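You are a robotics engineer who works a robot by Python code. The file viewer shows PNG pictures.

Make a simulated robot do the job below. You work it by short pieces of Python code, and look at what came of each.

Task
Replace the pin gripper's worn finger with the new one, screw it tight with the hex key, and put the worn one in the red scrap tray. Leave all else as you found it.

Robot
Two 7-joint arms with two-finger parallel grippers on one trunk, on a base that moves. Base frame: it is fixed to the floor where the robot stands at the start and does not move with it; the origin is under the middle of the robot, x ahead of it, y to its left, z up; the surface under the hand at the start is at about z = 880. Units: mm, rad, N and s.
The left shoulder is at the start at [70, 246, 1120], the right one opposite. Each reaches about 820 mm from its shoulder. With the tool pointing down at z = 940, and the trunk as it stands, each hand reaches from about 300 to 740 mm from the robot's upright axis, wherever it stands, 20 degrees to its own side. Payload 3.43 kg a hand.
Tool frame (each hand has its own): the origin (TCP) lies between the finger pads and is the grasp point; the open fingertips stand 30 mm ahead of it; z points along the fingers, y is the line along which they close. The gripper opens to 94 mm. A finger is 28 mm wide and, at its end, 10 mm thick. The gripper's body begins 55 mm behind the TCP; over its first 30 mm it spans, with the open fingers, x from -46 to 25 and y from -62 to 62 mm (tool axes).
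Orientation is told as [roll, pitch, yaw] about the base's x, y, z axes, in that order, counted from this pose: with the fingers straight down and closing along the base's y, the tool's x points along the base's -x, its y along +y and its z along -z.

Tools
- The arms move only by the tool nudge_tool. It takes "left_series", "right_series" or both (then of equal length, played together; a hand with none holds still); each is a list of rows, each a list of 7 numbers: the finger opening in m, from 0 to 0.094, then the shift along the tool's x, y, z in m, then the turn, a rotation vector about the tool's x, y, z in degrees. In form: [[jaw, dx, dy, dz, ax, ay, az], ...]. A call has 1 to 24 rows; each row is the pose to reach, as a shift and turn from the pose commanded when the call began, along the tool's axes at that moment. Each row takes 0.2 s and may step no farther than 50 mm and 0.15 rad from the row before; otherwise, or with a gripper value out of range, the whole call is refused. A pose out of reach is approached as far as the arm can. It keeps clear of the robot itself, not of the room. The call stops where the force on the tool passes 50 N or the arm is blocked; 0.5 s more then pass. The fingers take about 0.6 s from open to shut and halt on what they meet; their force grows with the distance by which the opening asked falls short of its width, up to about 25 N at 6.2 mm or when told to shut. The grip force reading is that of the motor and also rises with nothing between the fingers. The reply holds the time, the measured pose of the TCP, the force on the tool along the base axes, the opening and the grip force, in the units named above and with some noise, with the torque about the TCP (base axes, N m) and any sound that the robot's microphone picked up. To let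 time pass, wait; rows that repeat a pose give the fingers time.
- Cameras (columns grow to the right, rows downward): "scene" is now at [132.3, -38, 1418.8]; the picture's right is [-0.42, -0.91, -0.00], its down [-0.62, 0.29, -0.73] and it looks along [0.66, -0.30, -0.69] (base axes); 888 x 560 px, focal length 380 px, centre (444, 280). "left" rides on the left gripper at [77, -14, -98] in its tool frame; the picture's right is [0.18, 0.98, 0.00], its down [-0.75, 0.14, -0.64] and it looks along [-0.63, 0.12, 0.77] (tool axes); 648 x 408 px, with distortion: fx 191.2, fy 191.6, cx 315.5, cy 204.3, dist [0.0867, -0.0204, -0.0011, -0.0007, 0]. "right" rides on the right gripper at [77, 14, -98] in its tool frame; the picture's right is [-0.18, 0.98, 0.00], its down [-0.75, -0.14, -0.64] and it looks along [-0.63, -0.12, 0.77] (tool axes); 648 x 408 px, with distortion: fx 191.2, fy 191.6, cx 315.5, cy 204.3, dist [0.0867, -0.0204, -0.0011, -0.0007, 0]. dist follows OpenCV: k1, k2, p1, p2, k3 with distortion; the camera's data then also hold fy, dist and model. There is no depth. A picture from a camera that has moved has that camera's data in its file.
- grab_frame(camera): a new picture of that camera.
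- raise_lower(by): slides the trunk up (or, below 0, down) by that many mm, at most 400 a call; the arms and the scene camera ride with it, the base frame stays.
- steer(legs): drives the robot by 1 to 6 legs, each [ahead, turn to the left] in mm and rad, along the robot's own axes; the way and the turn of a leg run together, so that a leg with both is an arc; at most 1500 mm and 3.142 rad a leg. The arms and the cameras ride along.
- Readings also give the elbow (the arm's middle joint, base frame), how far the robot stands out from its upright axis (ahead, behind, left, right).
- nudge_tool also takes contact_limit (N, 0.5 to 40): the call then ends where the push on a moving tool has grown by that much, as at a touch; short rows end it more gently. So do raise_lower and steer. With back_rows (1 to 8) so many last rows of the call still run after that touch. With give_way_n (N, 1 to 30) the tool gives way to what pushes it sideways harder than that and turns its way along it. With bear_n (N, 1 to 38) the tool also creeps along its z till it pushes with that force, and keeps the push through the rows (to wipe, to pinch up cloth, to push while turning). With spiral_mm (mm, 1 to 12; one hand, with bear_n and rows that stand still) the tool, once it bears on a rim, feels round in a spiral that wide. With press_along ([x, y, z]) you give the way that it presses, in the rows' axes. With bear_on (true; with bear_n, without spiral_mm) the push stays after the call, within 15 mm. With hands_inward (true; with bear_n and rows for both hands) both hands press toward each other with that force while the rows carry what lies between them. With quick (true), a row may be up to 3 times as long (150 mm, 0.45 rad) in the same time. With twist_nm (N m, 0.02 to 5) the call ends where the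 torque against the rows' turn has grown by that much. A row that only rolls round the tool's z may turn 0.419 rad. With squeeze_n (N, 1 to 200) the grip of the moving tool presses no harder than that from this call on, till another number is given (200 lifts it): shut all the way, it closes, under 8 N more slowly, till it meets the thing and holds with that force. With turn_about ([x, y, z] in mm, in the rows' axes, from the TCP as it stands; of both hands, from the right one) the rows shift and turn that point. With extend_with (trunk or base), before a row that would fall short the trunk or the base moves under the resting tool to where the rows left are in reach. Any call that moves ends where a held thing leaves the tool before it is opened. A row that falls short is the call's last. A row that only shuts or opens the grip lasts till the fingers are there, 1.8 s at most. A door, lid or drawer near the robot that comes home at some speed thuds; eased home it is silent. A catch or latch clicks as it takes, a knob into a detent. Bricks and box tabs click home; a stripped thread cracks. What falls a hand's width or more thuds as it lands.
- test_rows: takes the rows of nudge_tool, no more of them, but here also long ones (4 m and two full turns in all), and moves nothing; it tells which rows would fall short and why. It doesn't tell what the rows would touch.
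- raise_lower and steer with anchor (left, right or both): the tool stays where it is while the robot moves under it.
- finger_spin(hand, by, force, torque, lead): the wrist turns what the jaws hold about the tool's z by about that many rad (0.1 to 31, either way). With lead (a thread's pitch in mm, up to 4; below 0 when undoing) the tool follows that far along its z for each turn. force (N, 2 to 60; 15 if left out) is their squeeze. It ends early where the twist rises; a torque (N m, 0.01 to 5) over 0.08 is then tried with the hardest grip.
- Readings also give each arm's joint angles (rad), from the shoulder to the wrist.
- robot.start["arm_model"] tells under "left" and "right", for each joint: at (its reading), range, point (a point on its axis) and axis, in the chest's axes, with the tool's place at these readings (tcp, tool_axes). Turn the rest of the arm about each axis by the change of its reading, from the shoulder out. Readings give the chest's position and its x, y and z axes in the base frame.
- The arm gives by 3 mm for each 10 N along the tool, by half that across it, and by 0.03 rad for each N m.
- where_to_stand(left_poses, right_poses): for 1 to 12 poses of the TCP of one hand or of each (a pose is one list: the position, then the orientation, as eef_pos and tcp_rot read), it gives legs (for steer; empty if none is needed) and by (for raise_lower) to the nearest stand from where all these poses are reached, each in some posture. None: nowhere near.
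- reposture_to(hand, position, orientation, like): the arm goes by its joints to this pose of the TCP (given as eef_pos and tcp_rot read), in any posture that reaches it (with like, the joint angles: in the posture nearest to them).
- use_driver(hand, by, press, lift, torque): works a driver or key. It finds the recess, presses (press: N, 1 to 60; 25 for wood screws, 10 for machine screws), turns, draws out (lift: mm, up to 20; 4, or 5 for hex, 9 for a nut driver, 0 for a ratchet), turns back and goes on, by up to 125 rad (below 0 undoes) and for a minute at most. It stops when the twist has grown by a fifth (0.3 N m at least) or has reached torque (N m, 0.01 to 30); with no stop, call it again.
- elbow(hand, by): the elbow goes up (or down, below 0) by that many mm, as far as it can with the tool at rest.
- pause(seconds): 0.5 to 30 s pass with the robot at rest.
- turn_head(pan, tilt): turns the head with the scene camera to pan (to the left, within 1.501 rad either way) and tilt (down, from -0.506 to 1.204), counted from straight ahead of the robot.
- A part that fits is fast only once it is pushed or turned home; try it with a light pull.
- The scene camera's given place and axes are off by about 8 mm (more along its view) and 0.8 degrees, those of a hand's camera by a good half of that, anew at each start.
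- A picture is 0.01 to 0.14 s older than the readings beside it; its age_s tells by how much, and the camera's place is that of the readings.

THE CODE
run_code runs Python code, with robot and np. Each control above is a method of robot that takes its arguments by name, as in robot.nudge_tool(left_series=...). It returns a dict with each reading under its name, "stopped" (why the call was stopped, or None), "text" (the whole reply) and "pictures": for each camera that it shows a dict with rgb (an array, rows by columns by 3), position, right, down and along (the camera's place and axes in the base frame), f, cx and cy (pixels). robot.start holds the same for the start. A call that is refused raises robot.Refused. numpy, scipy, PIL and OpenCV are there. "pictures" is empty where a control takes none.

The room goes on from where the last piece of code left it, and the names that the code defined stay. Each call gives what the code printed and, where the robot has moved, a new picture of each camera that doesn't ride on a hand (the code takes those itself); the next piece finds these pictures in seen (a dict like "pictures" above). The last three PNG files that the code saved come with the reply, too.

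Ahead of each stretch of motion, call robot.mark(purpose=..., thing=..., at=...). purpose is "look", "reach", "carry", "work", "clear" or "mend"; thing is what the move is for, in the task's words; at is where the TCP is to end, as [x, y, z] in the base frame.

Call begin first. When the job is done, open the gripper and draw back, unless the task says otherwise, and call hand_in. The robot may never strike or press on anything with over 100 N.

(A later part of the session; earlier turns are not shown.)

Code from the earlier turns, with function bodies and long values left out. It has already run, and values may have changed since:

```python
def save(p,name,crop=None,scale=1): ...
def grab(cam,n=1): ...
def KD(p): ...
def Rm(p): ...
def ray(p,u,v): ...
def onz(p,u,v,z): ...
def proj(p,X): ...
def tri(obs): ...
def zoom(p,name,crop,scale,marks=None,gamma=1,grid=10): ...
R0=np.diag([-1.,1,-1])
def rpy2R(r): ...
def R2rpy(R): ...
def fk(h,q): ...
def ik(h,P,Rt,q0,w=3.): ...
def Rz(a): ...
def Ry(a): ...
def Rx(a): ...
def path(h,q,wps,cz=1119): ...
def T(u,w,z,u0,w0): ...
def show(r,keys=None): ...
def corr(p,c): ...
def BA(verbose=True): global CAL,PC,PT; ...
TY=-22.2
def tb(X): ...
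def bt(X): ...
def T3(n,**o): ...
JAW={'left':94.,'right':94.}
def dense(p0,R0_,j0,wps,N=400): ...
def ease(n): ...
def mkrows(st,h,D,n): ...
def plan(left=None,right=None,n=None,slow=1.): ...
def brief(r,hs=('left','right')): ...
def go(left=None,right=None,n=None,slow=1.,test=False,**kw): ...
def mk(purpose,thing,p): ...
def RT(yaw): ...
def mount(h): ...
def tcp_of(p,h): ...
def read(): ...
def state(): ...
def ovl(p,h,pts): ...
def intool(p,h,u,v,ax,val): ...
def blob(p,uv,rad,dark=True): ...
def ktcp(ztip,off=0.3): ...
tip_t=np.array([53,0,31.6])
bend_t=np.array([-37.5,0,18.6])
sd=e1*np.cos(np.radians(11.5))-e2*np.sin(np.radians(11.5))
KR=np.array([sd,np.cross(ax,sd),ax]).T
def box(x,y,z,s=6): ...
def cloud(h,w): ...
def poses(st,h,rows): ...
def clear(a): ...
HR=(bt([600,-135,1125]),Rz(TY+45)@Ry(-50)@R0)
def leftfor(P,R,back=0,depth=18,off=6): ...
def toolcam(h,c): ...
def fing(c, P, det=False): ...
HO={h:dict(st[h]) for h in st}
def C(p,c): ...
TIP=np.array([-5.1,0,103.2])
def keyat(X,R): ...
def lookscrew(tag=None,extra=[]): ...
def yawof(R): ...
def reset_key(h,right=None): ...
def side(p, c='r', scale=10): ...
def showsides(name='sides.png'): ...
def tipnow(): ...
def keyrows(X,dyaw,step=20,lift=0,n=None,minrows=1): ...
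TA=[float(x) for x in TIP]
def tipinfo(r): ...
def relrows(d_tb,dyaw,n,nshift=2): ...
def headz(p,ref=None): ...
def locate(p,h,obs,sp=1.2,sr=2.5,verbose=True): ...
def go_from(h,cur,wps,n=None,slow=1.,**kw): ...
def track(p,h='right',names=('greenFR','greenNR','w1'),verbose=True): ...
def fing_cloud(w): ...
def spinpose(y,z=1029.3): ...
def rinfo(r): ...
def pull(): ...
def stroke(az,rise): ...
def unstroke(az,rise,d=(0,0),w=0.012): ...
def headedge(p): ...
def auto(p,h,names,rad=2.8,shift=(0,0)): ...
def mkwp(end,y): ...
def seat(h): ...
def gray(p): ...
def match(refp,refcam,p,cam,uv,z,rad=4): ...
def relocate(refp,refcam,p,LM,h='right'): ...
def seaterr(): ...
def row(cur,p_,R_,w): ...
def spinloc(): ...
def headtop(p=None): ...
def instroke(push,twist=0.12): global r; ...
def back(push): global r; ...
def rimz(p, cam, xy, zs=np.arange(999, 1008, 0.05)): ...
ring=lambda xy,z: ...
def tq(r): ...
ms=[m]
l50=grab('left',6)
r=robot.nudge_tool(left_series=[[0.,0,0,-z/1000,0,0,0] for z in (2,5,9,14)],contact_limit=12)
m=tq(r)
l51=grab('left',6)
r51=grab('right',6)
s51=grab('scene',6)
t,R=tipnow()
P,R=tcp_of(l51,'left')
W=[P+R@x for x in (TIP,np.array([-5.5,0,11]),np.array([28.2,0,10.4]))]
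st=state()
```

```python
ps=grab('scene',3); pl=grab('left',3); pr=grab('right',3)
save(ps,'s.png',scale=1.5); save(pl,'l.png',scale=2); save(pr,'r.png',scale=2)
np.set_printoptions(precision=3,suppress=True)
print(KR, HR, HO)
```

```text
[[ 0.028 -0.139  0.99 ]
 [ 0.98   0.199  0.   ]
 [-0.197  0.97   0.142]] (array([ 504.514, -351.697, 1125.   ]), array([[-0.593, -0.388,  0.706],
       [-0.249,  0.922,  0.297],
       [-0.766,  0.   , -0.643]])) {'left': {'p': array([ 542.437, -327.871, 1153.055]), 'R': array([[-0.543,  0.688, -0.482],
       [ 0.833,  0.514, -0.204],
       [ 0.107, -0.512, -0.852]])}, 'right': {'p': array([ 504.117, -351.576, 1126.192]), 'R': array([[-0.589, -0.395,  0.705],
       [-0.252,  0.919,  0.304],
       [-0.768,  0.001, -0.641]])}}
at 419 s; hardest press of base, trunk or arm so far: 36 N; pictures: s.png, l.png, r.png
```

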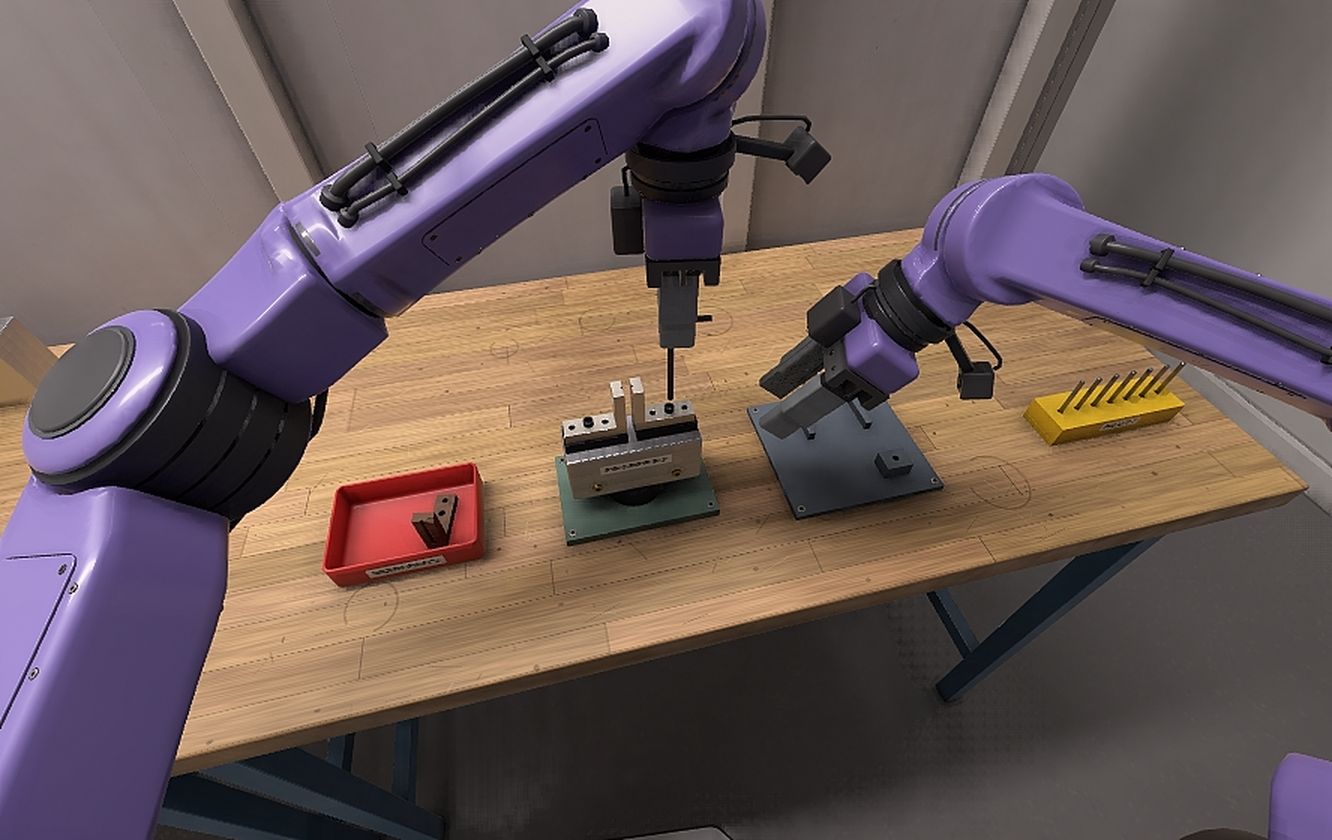

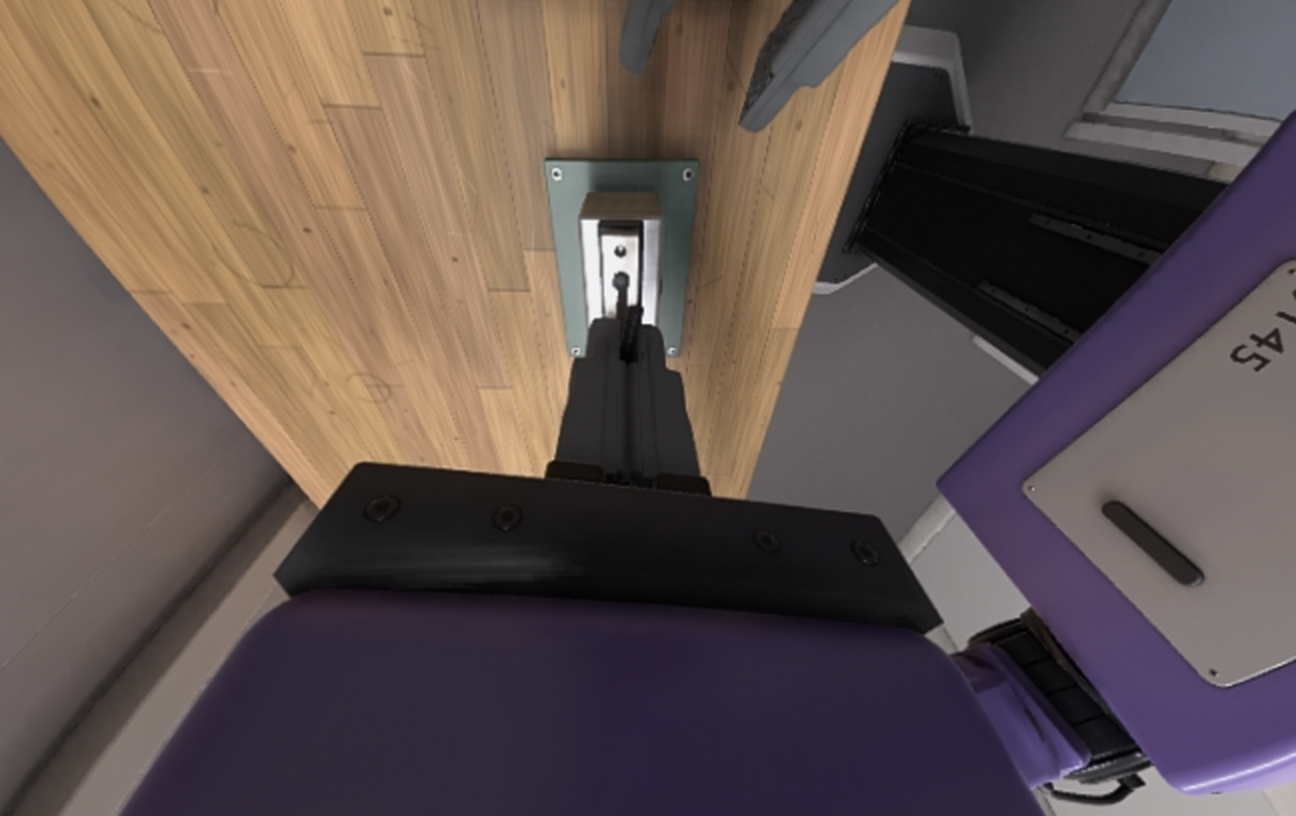

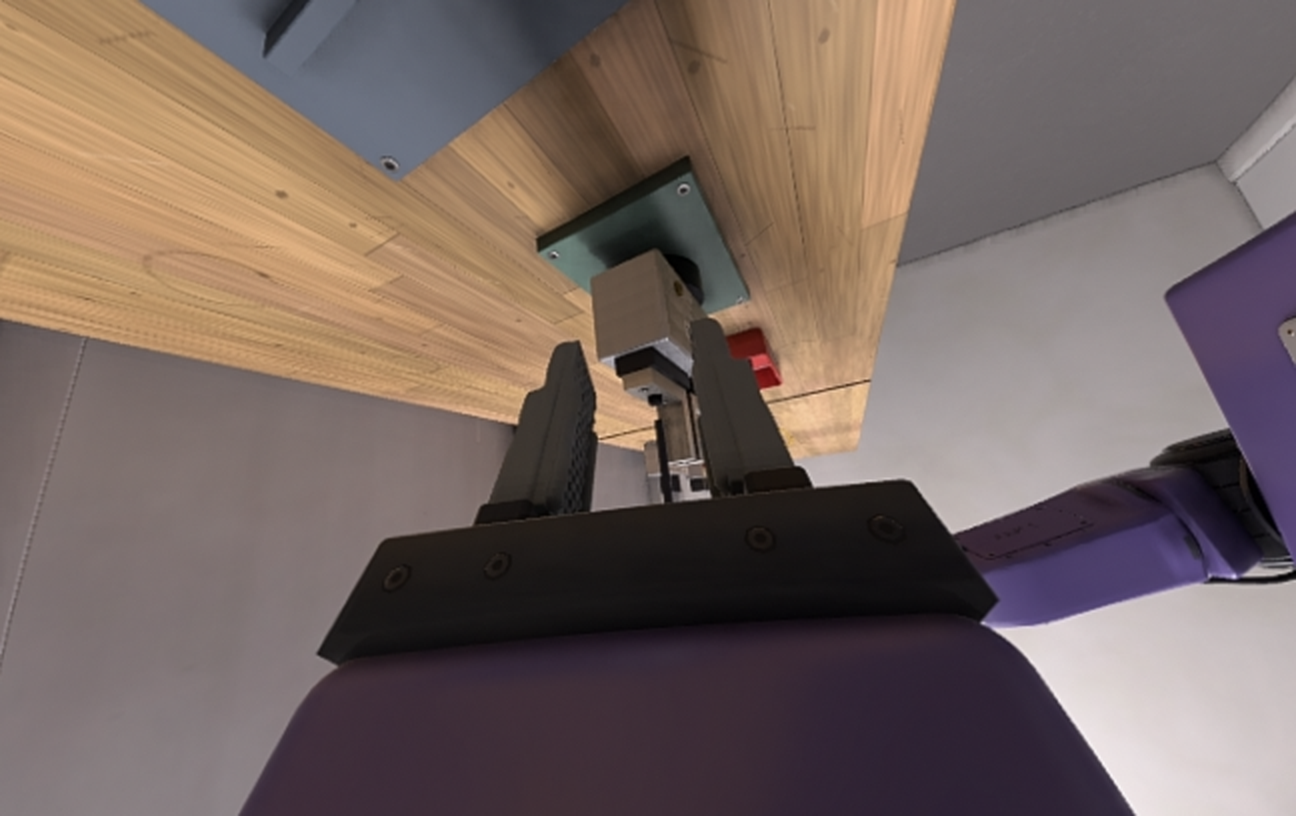

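```python
KR2=np.array([[0,0,1],[1,0,0],[0,1,0.]])
BL=np.array([-5.5,0,11.]); BR2=np.array([-45.,0,22.])
PR2=bt([600,-135,1125]); RR2=Rz(TY+45)@Ry(-52)@R0
RL2=RR2@KR2; PL2=PR2+RR2@BR2-RL2@BL
print('left',tb(PL2),np.degrees(R2rpy(Rz(-TY)@RL2)),'tip',tb(PL2+RL2@TIP))
st=read()
lw=[(bt([647,-91,1148]),RT(135),0),(bt([641,-92,1160]),RT(215),0),(bt([637,-93,1160]),RT(275),0),(PL2,RL2,0)]
PRE=PR2-RR2[:,2]*32
rw=[(bt([596,-186,1085]),Rz(TY+60)@Ry(-42)@R0,32),(PRE,RR2,20)]
Dl=dense(st['left']['p'],st['left']['R'],0,lw); Dr=dense(st['right']['p'],st['right']['R'],40,rw)
print(Dl[3][-1],Dr[3][-1])
rl=mkrows(st,'left',Dl,24); rr=mkrows(st,'right',Dr,16); rr=[[.04,0,0,0,0,0,0]]*8+rr
a=dict(left_series=rl,right_series=rr)
print(clear(a))
for P,R,w in poses(st,'left',rl): print(np.round(tb(P+R@TIP)),end=' ')
print()
print(robot.test_rows(**a)['text'])
```

```text
left [ 632.748  -94.473 1155.584] [-38.  -0. -45.] tip [ 591.428 -143.007 1074.261]
30.05626530710064 3.638247264382012
[55, 65, 77, 82, 82, 83, 86, 88, 81, 76, 73, 72, 73, 76, 79, 66, 54, 44, 46, 41, 34, 27, 21, 18]
[ 649.  -85. 1015.] [ 648.  -85. 1024.] [ 647.  -86. 1032.] [ 645.  -86. 1038.] [ 644.  -87. 1043.] [ 643.  -88. 1046.] [ 642.  -89. 1049.] [ 640.  -90. 1051.] [ 639.  -91. 1053.] [ 638.  -92. 1055.] [ 638.  -93. 1056.] [ 637.  -94. 1057.] [ 637.  -95. 1057.] [ 637.  -96. 1057.] [ 637.  -97. 1057.] [ 637.  -97. 1057.] [ 637.  -98. 1057.] [ 637.  -98. 1057.] [ 628. -103. 1057.] [ 616. -111. 1059.] [ 606. -120. 1063.] [ 598. -130. 1067.] [ 593. -139. 1072.] [ 591. -143. 1074.] 
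left hand would fall short: row 17, 18, 19, 20, 21, 22, 23, 24 (row 17: joint 6, 7 at its end (1 is at the shoulder); short by 2.0 mm and 2.391 rad; another posture of the arm reaches the last pose; with extend_with the robot looks for a place from which the rows are in reach)
at 419 s; hardest press of base, trunk or arm so far: 36 N; pictures: scene
```

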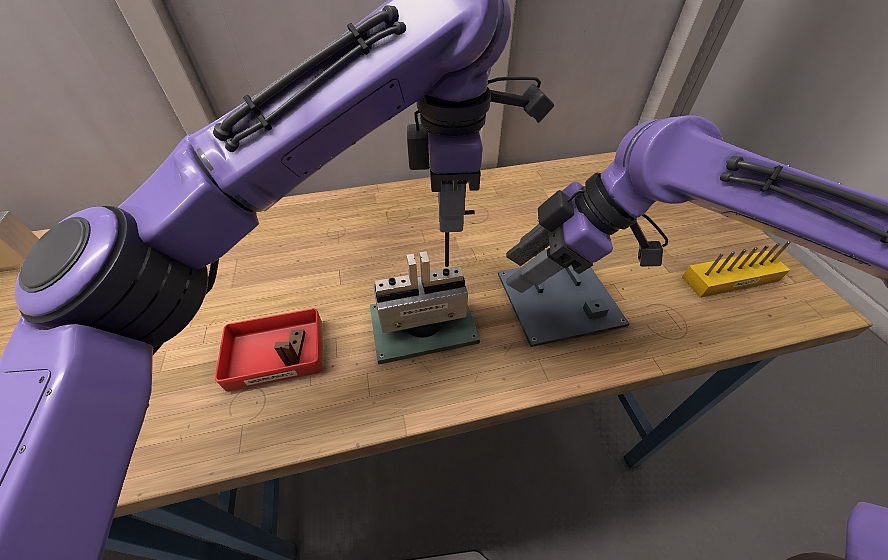

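```python
def unwrap(rows):
    out=[];prev=np.zeros(3)
    for x in rows:
        v=np.array(x[4:]); n=np.linalg.norm(v)
        if n>1e-6:
            v2=v/n*(n-360)
            if np.linalg.norm(v2-prev)<np.linalg.norm(v-prev): v=v2
        prev=v; out.append(list(x[:4])+[float(t) for t in v])
    return out
a=dict(left_series=unwrap(rl),right_series=rr)
print(np.round(np.array(a['left_series'])[:,4:],1))
print(robot.test_rows(**a)['text'])
```

```text
[[  -0.     0.    -6. ]
 [  -0.1    0.   -17. ]
 [  -0.2    0.   -28. ]
 [  -0.3    0.   -39. ]
 [  -0.4    0.   -49.9]
 [  -0.4    0.   -60.9]
 [  -0.4   -0.   -71.9]
 [  -0.4   -0.1  -82.9]
 [  -0.4   -0.1  -93.8]
 [  -0.4   -0.2 -104.8]
 [  -0.4   -0.2 -115.8]
 [  -0.4   -0.3 -126.8]
 [  -0.4   -0.3 -137.7]
 [  -0.4   -0.4 -148.7]
 [  -0.4   -0.4 -159.7]
 [  -0.4   -0.5 -170.7]
 [  -0.3   -0.6 -181.7]
 [  -0.3   -0.6 -192.6]
 [  -5.2  -10.3 -200.8]
 [ -12.2  -23.7 -207. ]
 [ -19.8  -38.4 -211.8]
 [ -28.1  -54.4 -214.9]
 [ -35.2  -68.1 -215.9]
 [ -38.9  -75.3 -215.8]]
every row is in reach
at 419 s; hardest press of base, trunk or arm so far: 36 N; pictures: scene
```

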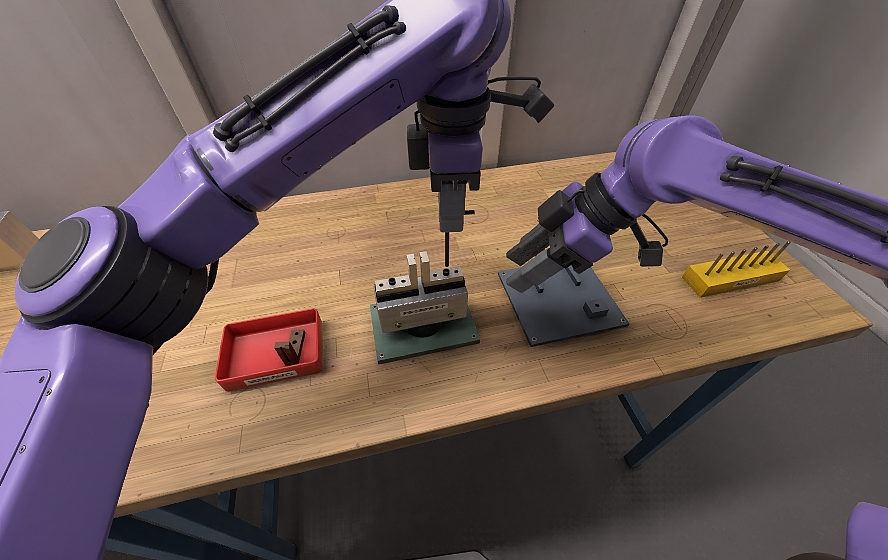

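```python
mk('carry','hex key',PL2)
r=go(left=[(bt([647,-91,1146]),RT(130),0),(bt([641,-92,1160]),RT(205),0)])
assert r['stopped'] is None
lw=[(bt([637,-93,1160]),RT(275),0),(PL2,RL2,0)]
a=plan(lw,rw); c=clear(a); t=robot.test_rows(**a)['text']; print(c,t)
assert min(c)>10 and 'every row' in t
r=go(left=lw,right=rw)
pr=grab('right',3); pl=grab('left',3)
st=read(); P,R=st['left']['p'],st['left']['R']
key=[P+R@x for x in (TIP,BL,np.array([28.2,0,10.4]))]
print([np.round(st['right']['R'].T@(k-st['right']['p']),1) for k in key])
zoom(pr,'r.png',(230,110,430,280),5,marks=proj(C(pr,'r'),key),gamma=.7)
zoom(pl,'l.png',(230,90,430,260),5,marks=proj(C(pl,'l'),key),gamma=.7)
```

```text
t 422.9 stopped: None
  left tb [ 644.271  -91.339 1160.8  ] rot [  -0.1   -0.1 -154.8] F [0.3, 0.5, 0.5] M [-0.01, 0.02, 0.04] w 4.5 g 25.0 q [2.3, -0.04, 1.27, 1.03, -0.06, -2.12, -0.85]
  > left joints allow a turn about the tool's z of: [2.793, -2.618]
  > hardest press of base, trunk or arm so far: 36 N
  > stops so far: 1
[81, 82, 84, 86, 89, 81, 71, 61, 53, 52, 52, 45, 38, 32, 26, 21, 18] every row is in reach
t 427.0 stopped: None
  left tb [ 632.114  -94.896 1154.7  ] rot [-38.    0.2 -45. ] F [-0.1, 0.4, -1.0] M [0.02, 0.03, 0.02] w 4.5 g 24.9 q [2.35, 0.07, 0.92, 1.09, 0.61, -1.83, 0.62]
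  right tb [ 580.575 -152.543 1143.9  ] rot [ -0.1 -52.   45.3] F [-0.3, 0.2, 0.4] M [-0.04, 0.04, 0.0] w 20.0 g 0.0 q [2.3, 1.26, 1.39, 2.29, -0.94, -1.07, 0.48]
  > left joints allow a turn about the tool's z of: [4.887, -2.618]
  > right joints allow a turn about the tool's z of: [2.618, -3.491]
  > hardest press of base, trunk or arm so far: 36 N
  > stops so far: 1
[array([46.9,  2.7, 53.7]), array([-45.3,   1.6,  53.8]), array([-46.2,  35.3,  53.9])]
at 427 s; hardest press of base, trunk or arm so far: 36 N; pictures: scene, r.png, l.png
```

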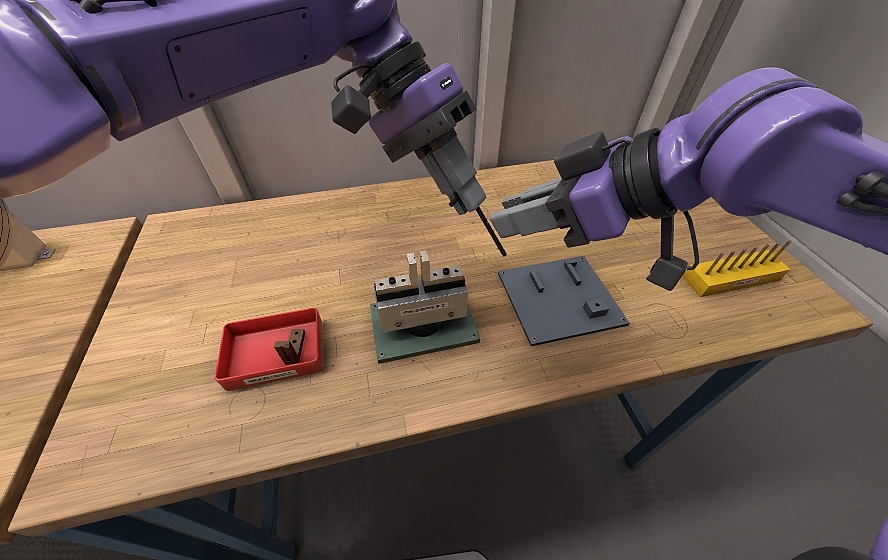

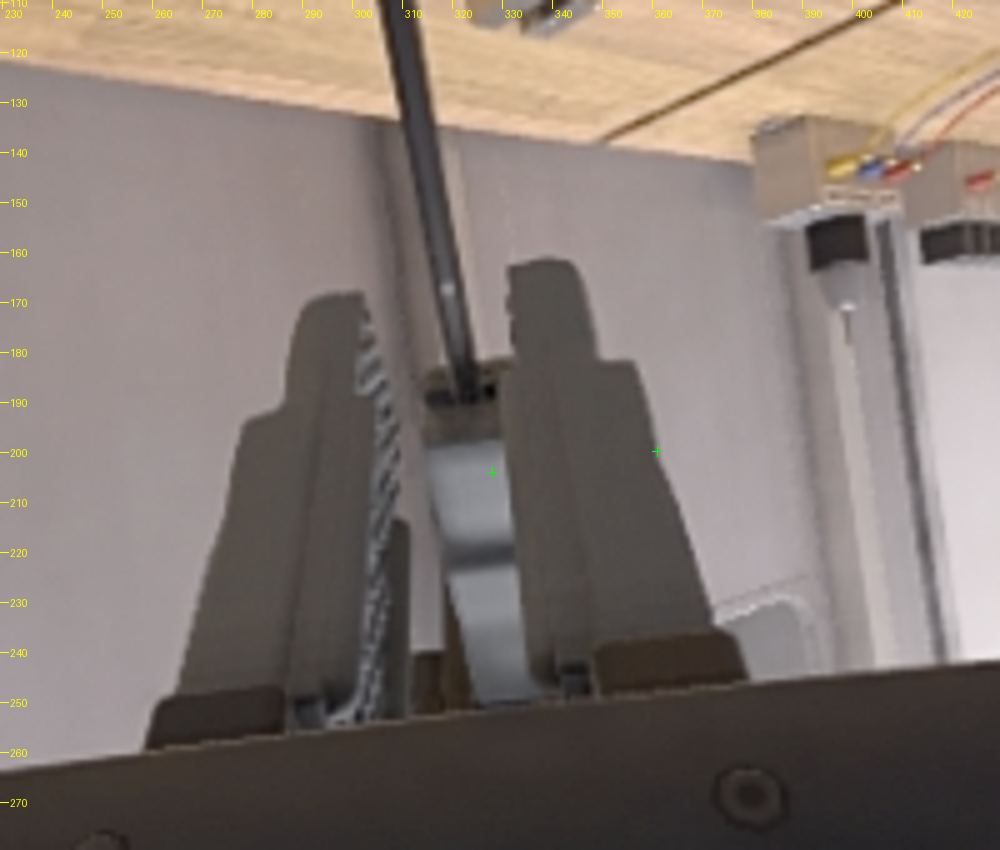

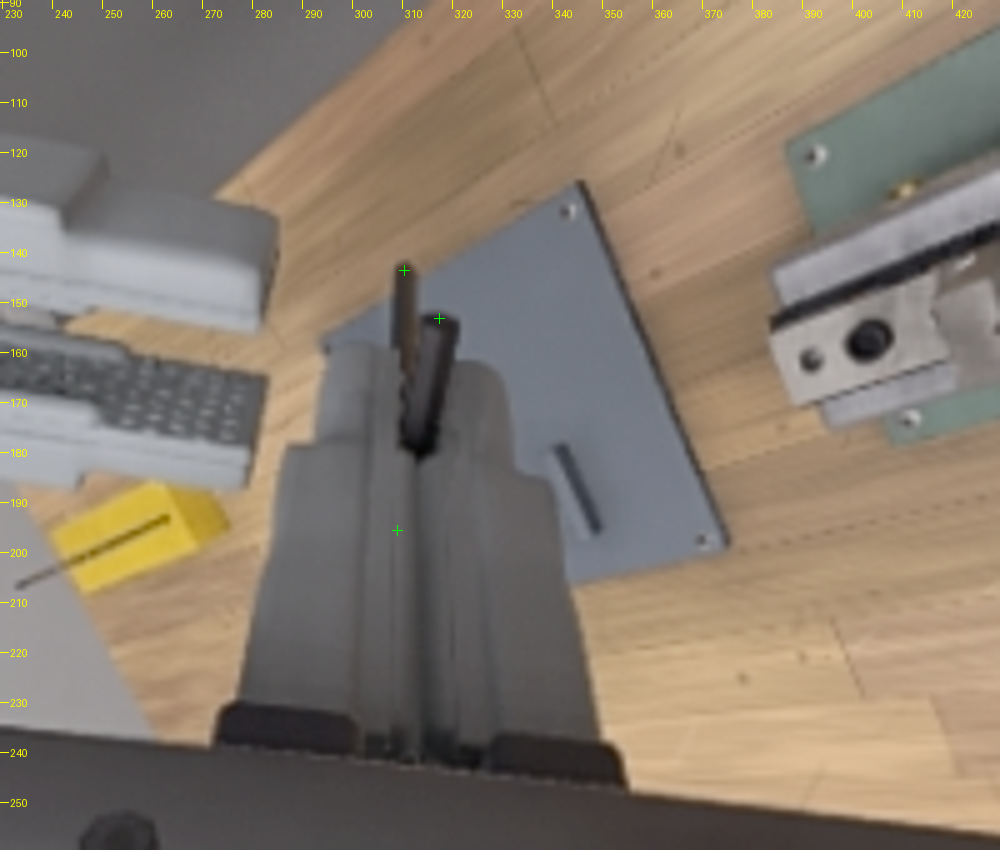

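```python
for u,v in [(309.7,110),(314.6,140),(319,167),(323,188)]:
    print(intool(pr,'right',u,v,2,54))
zoom(pr,'r.png',(260,60,380,210),7,marks=proj(C(pr,'r'),key),gamma=.8)
Pr,Rr_=st['right']['p'],st['right']['R']
f=[Pr+Rr_@np.array([x,y,30.]) for x in (-14,14) for y in (10,20,-10,-20)]
zoom(pl,'l.png',(230,110,340,210),9,marks=proj(C(pl,'l'),f),gamma=1)
```

```text
[44.847  1.007 54.   ]
[22.891  0.446 54.   ]
[-1.532 -0.207 54.   ]
[-24.603  -0.288  54.   ]
at 427 s; hardest press of base, trunk or arm so far: 36 N; pictures: r.png, l.png
```

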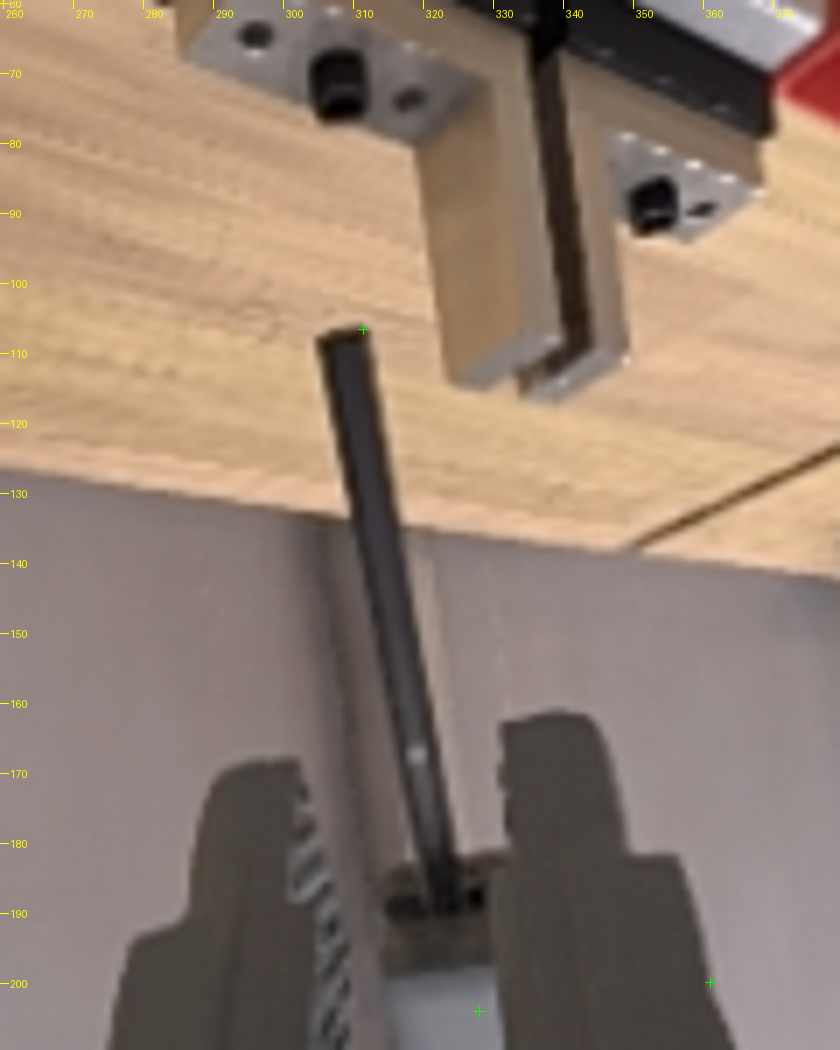

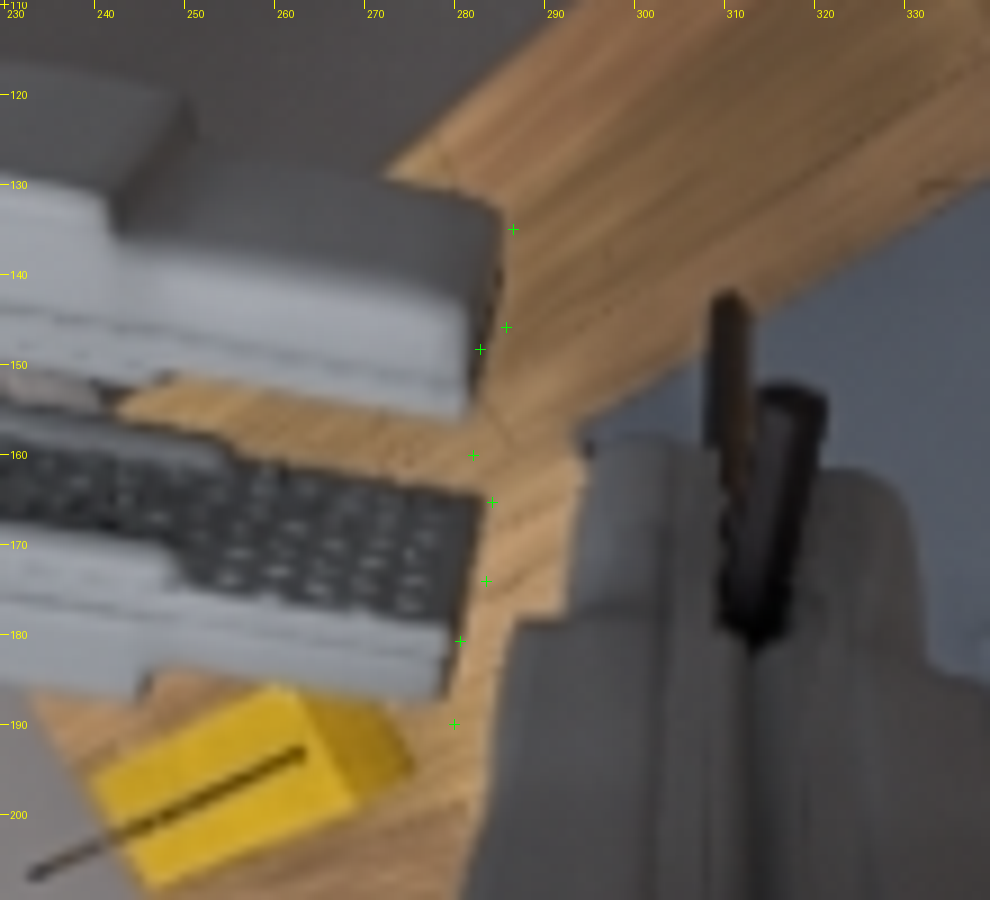

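```python
mk('reach','hex key',Pr+Rr_[:,2]*33)
rows=[[.019,0,0,.011,0,0,0],[.017,0,0,.024,0,0,0],[.015,0,0,.033,0,0,0],[0,0,0,.033,0,0,0]]
r=robot.nudge_tool(right_series=rows); JAW['right']=0; brief(r)
pr=grab('right',3); pl=grab('left',3)
st=read(); P,R=st['left']['p'],st['left']['R']
key=[P+R@x for x in (TIP,BL,np.array([28.2,0,10.4]))]
print([np.round(st['right']['R'].T@(k-st['right']['p']),1) for k in key])
zoom(pr,'r.png',(240,90,420,270),5,marks=proj(C(pr,'r'),key),gamma=.7)
zoom(pl,'l.png',(240,100,380,220),7,marks=proj(C(pl,'l'),key),gamma=.7)
```

```text
t 428.5 stopped: None
  left tb [ 632.598  -95.023 1154.5  ] rot [-38.    0.2 -45. ] F [0.1, -0.9, -1.0] M [0.01, 0.0, 0.02] w 4.5 g 24.7 q [2.35, 0.07, 0.92, 1.09, 0.61, -1.83, 0.62]
  right tb [ 600.578 -134.335 1124.6  ] rot [  0.  -51.8  45.1] F [-0.3, 0.5, 1.5] M [-0.02, -0.05, 0.04] w 5.1 g 24.8 q [2.26, 1.18, 1.35, 2.26, -1.04, -0.98, 0.51]
  > right joints allow a turn about the tool's z of: [2.793, -3.665]
  > hardest press of base, trunk or arm so far: 36 N
  > stops so far: 1
[array([49.5,  0.8, 22.2]), array([-42.7,  -0.4,  22.2]), array([-43.6,  33.3,  22.3])]
at 429 s; hardest press of base, trunk or arm so far: 36 N; pictures: scene, r.png, l.png
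```

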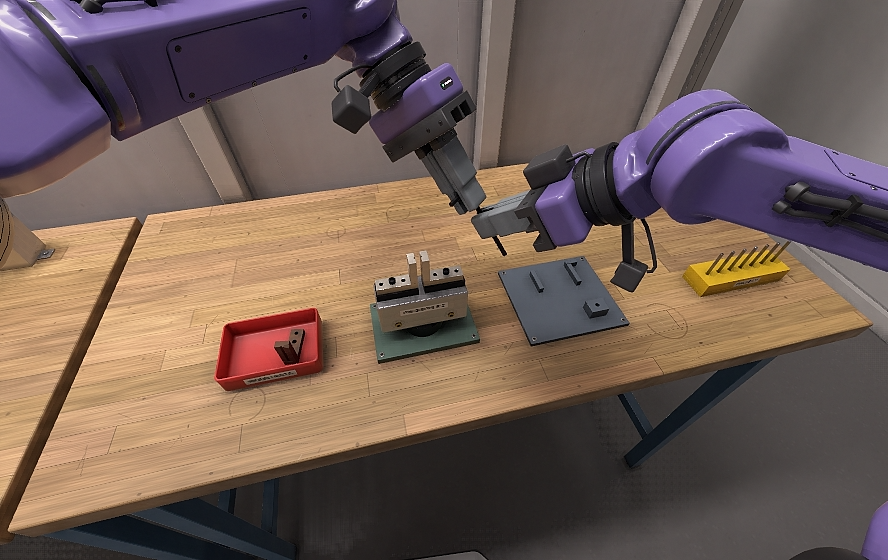

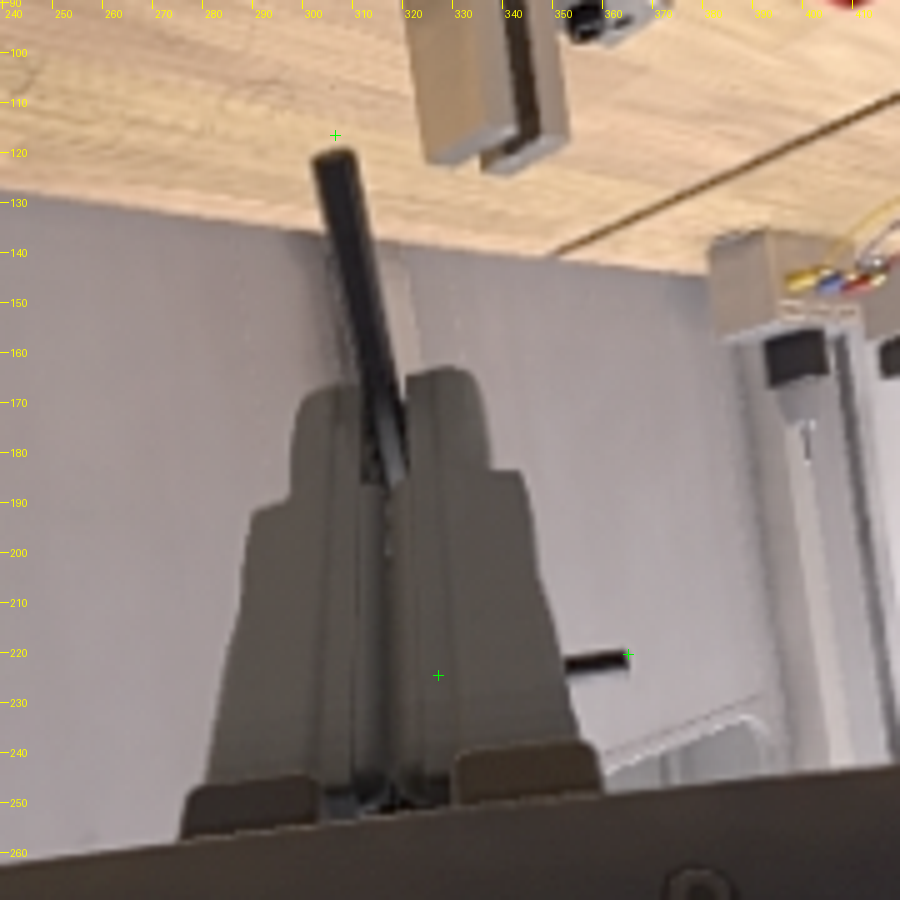

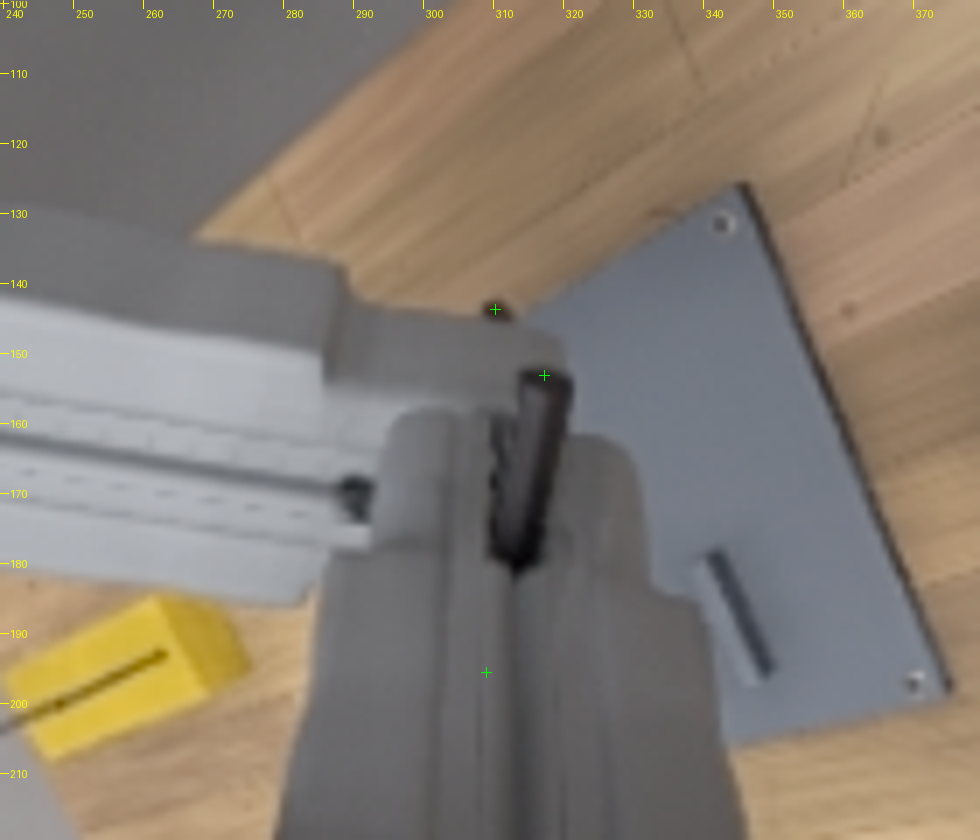

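```python
mk('clear','hex key',P-R[:,2]*50)
rows=[[.018,0,0,0,0,0,0],[.022,0,0,-.015,0,0,0],[.026,0,0,-.036,0,0,0],[.030,0,0,-.050,0,0,0]]
r=robot.nudge_tool(left_series=rows); JAW['left']=30; brief(r)
pr=grab('right',3); pl=grab('left',3)
zoom(pr,'r.png',(240,90,420,270),5,marks=proj(C(pr,'r'),key),gamma=.7)
zoom(pl,'l.png',(240,80,380,200),7,marks=proj(C(pl,'l'),key),gamma=.7)
OVER=bt([677,-291,962])
rw=[(bt([625,-205,1100]),Rz(TY+5)@Ry(-28)@R0,0),(bt([668,-278,1020]),Rz(TY-62)@Ry(-5)@R0,0),(OVER,RT(-90),0)]
LREST=bt([600,70,1185])
lw=[(LREST,Rz(TY-25)@Rx(-10)@R0,70)]
a=plan(lw,rw); print(len(a['left_series']),clear(a),robot.test_rows(**a)['text'])
```

```text
t 430.1 stopped: None
  left tb [ 654.018  -72.348 1192.8  ] rot [-38.    0.2 -45.1] F [-0.3, -0.2, 0.3] M [0.0, -0.01, 0.01] w 30.4 g 0.0 q [2.33, 0.06, 0.94, 0.92, 0.7, -2.05, 0.75]
  right tb [ 600.784 -134.575 1124.6  ] rot [  0.  -51.9  45.2] F [0.4, 0.2, 0.9] M [0.02, 0.02, 0.0] w 5.1 g 24.4 q [2.26, 1.18, 1.35, 2.26, -1.04, -0.98, 0.51]
  > left joints allow a turn about the tool's z of: [4.712, -2.443]
  > hardest press of base, trunk or arm so far: 36 N
  > stops so far: 1
19 [61, 56, 52, 50, 57, 73, 92, 107, 118, 131, 132, 130, 135, 148, 166, 187, 205, 221, 229] every row is in reach
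at 430 s; hardest press of base, trunk or arm so far: 36 N; pictures: scene, r.png, l.png
```

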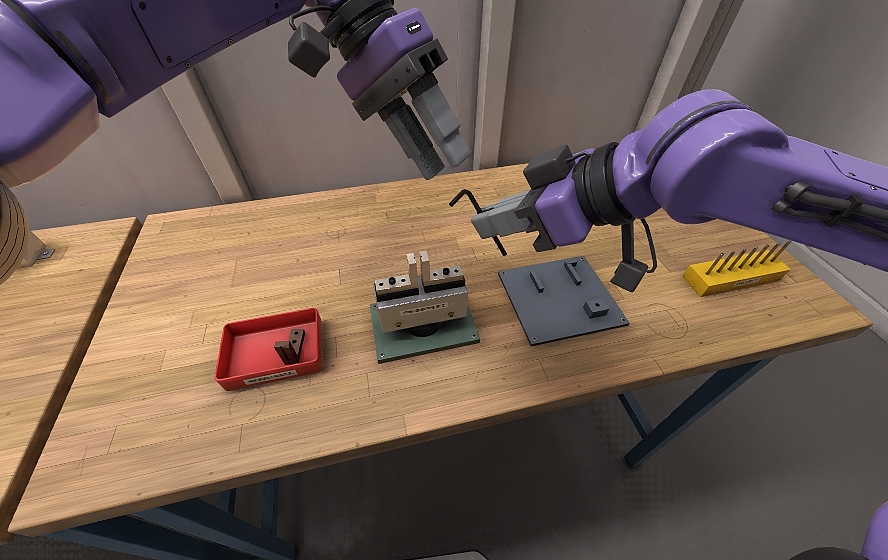

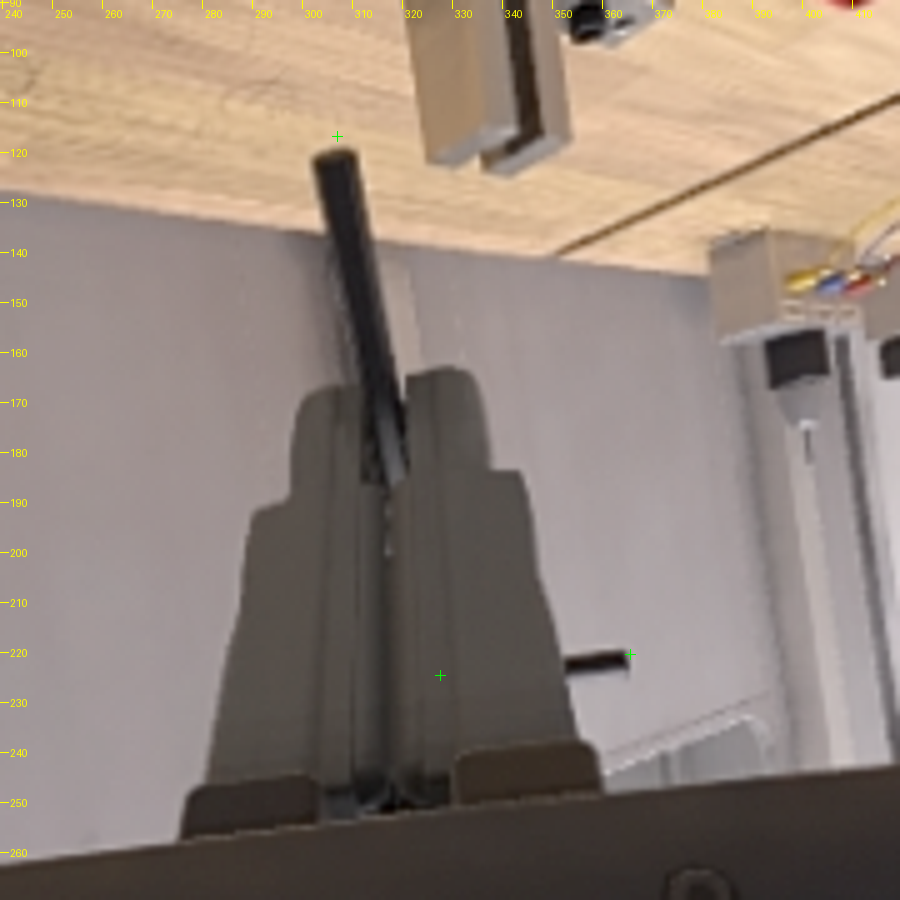

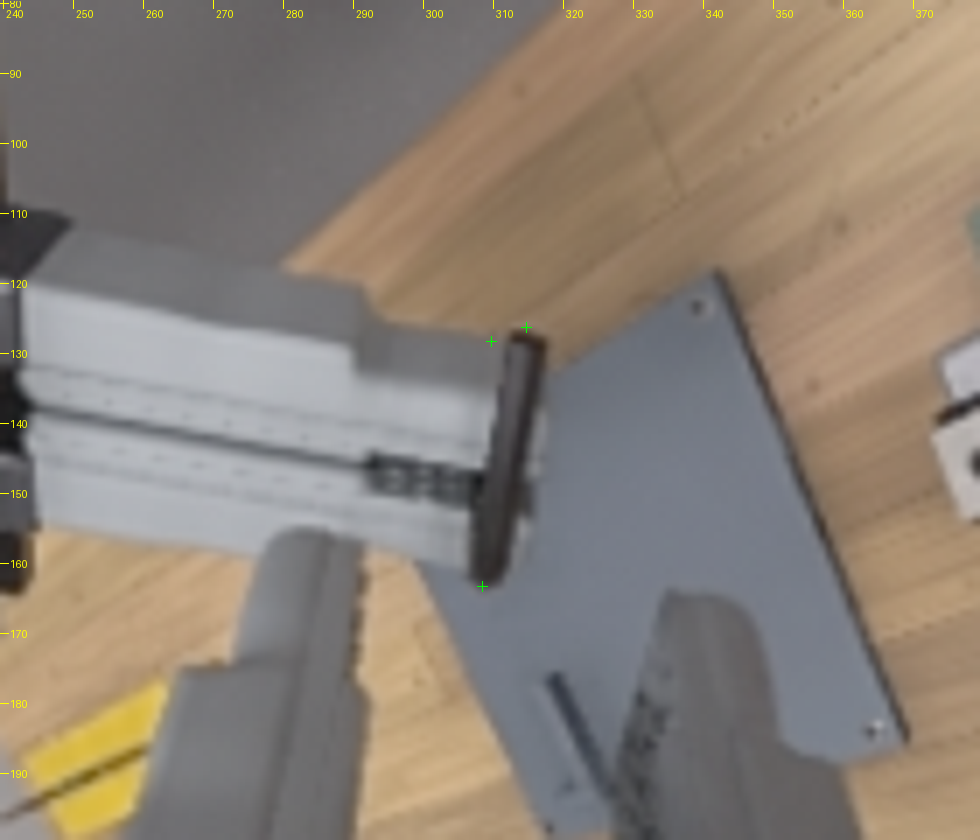

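```python
OVER=bt([677,-292,955])
rw=[(bt([625,-205,1100]),Rz(TY+5)@Ry(-28)@R0,0),(bt([668,-278,1020]),Rz(TY-62)@Ry(-5)@R0,0),(OVER,RT(-90),0)]
mk('carry','hex key',OVER)
r=go(left=lw,right=rw)
pr=grab('right',4); ps=grab('scene',4)
rests=[bt([w,u,899]) for w in (664.5,709) for u in (-253,-261,-321,-329)]+[bt([w,-345,899]) for w in (704,709)]
st=read(); Pr,Rr_=st['right']['p'],st['right']['R']
KT=[np.array(x,float) for x in ([47.5,0,22.5],[-44,0,22.5],[-44.5,33.3,22.5])]
key=[Pr+Rr_@x for x in KT]; print([tb(k) for k in key])
save(pr,'r0.png',scale=2)
zoom(pr,'r.png',(240,90,420,270),5,marks=proj(C(pr,'r'),rests),gamma=.7)
zoom(ps,'s.png',(490,215,640,350),7,marks=proj(C(ps,'s'),rests+key),gamma=.7)
```

```text
t 434.7 stopped: None
  left tb [ 600.184   69.096 1182.9  ] rot [-10.2  -0.3 -25.1] F [-0.3, -0.5, 0.5] M [-0.03, -0.02, 0.01] w 70.8 g 0.1 q [2.82, 0.41, 0.79, 1.64, 0.2, -1.78, 0.97]
  right tb [ 675.927 -290.653  952.7  ] rot [  0.3   0.1 -90.3] F [-1.0, 0.0, -0.1] M [-0.04, -0.01, -0.02] w 5.1 g 25.2 q [2.3, 0.69, 0.71, 1.63, -0.6, -1.47, 2.49]
  > left joints allow a turn about the tool's z of: [5.236, -2.094]
  > right joints allow a turn about the tool's z of: [1.396, -6.283]
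  > hardest press of base, trunk or arm so far: 36 N
  > stops so far: 1
[array([ 677.841, -243.899,  931.183]), array([ 677.367, -335.398,  930.931]), array([ 710.663, -336.071,  931.26 ])]
at 435 s; hardest press of base, trunk or arm so far: 36 N; pictures: scene, r0.png, r.png, s.png
```

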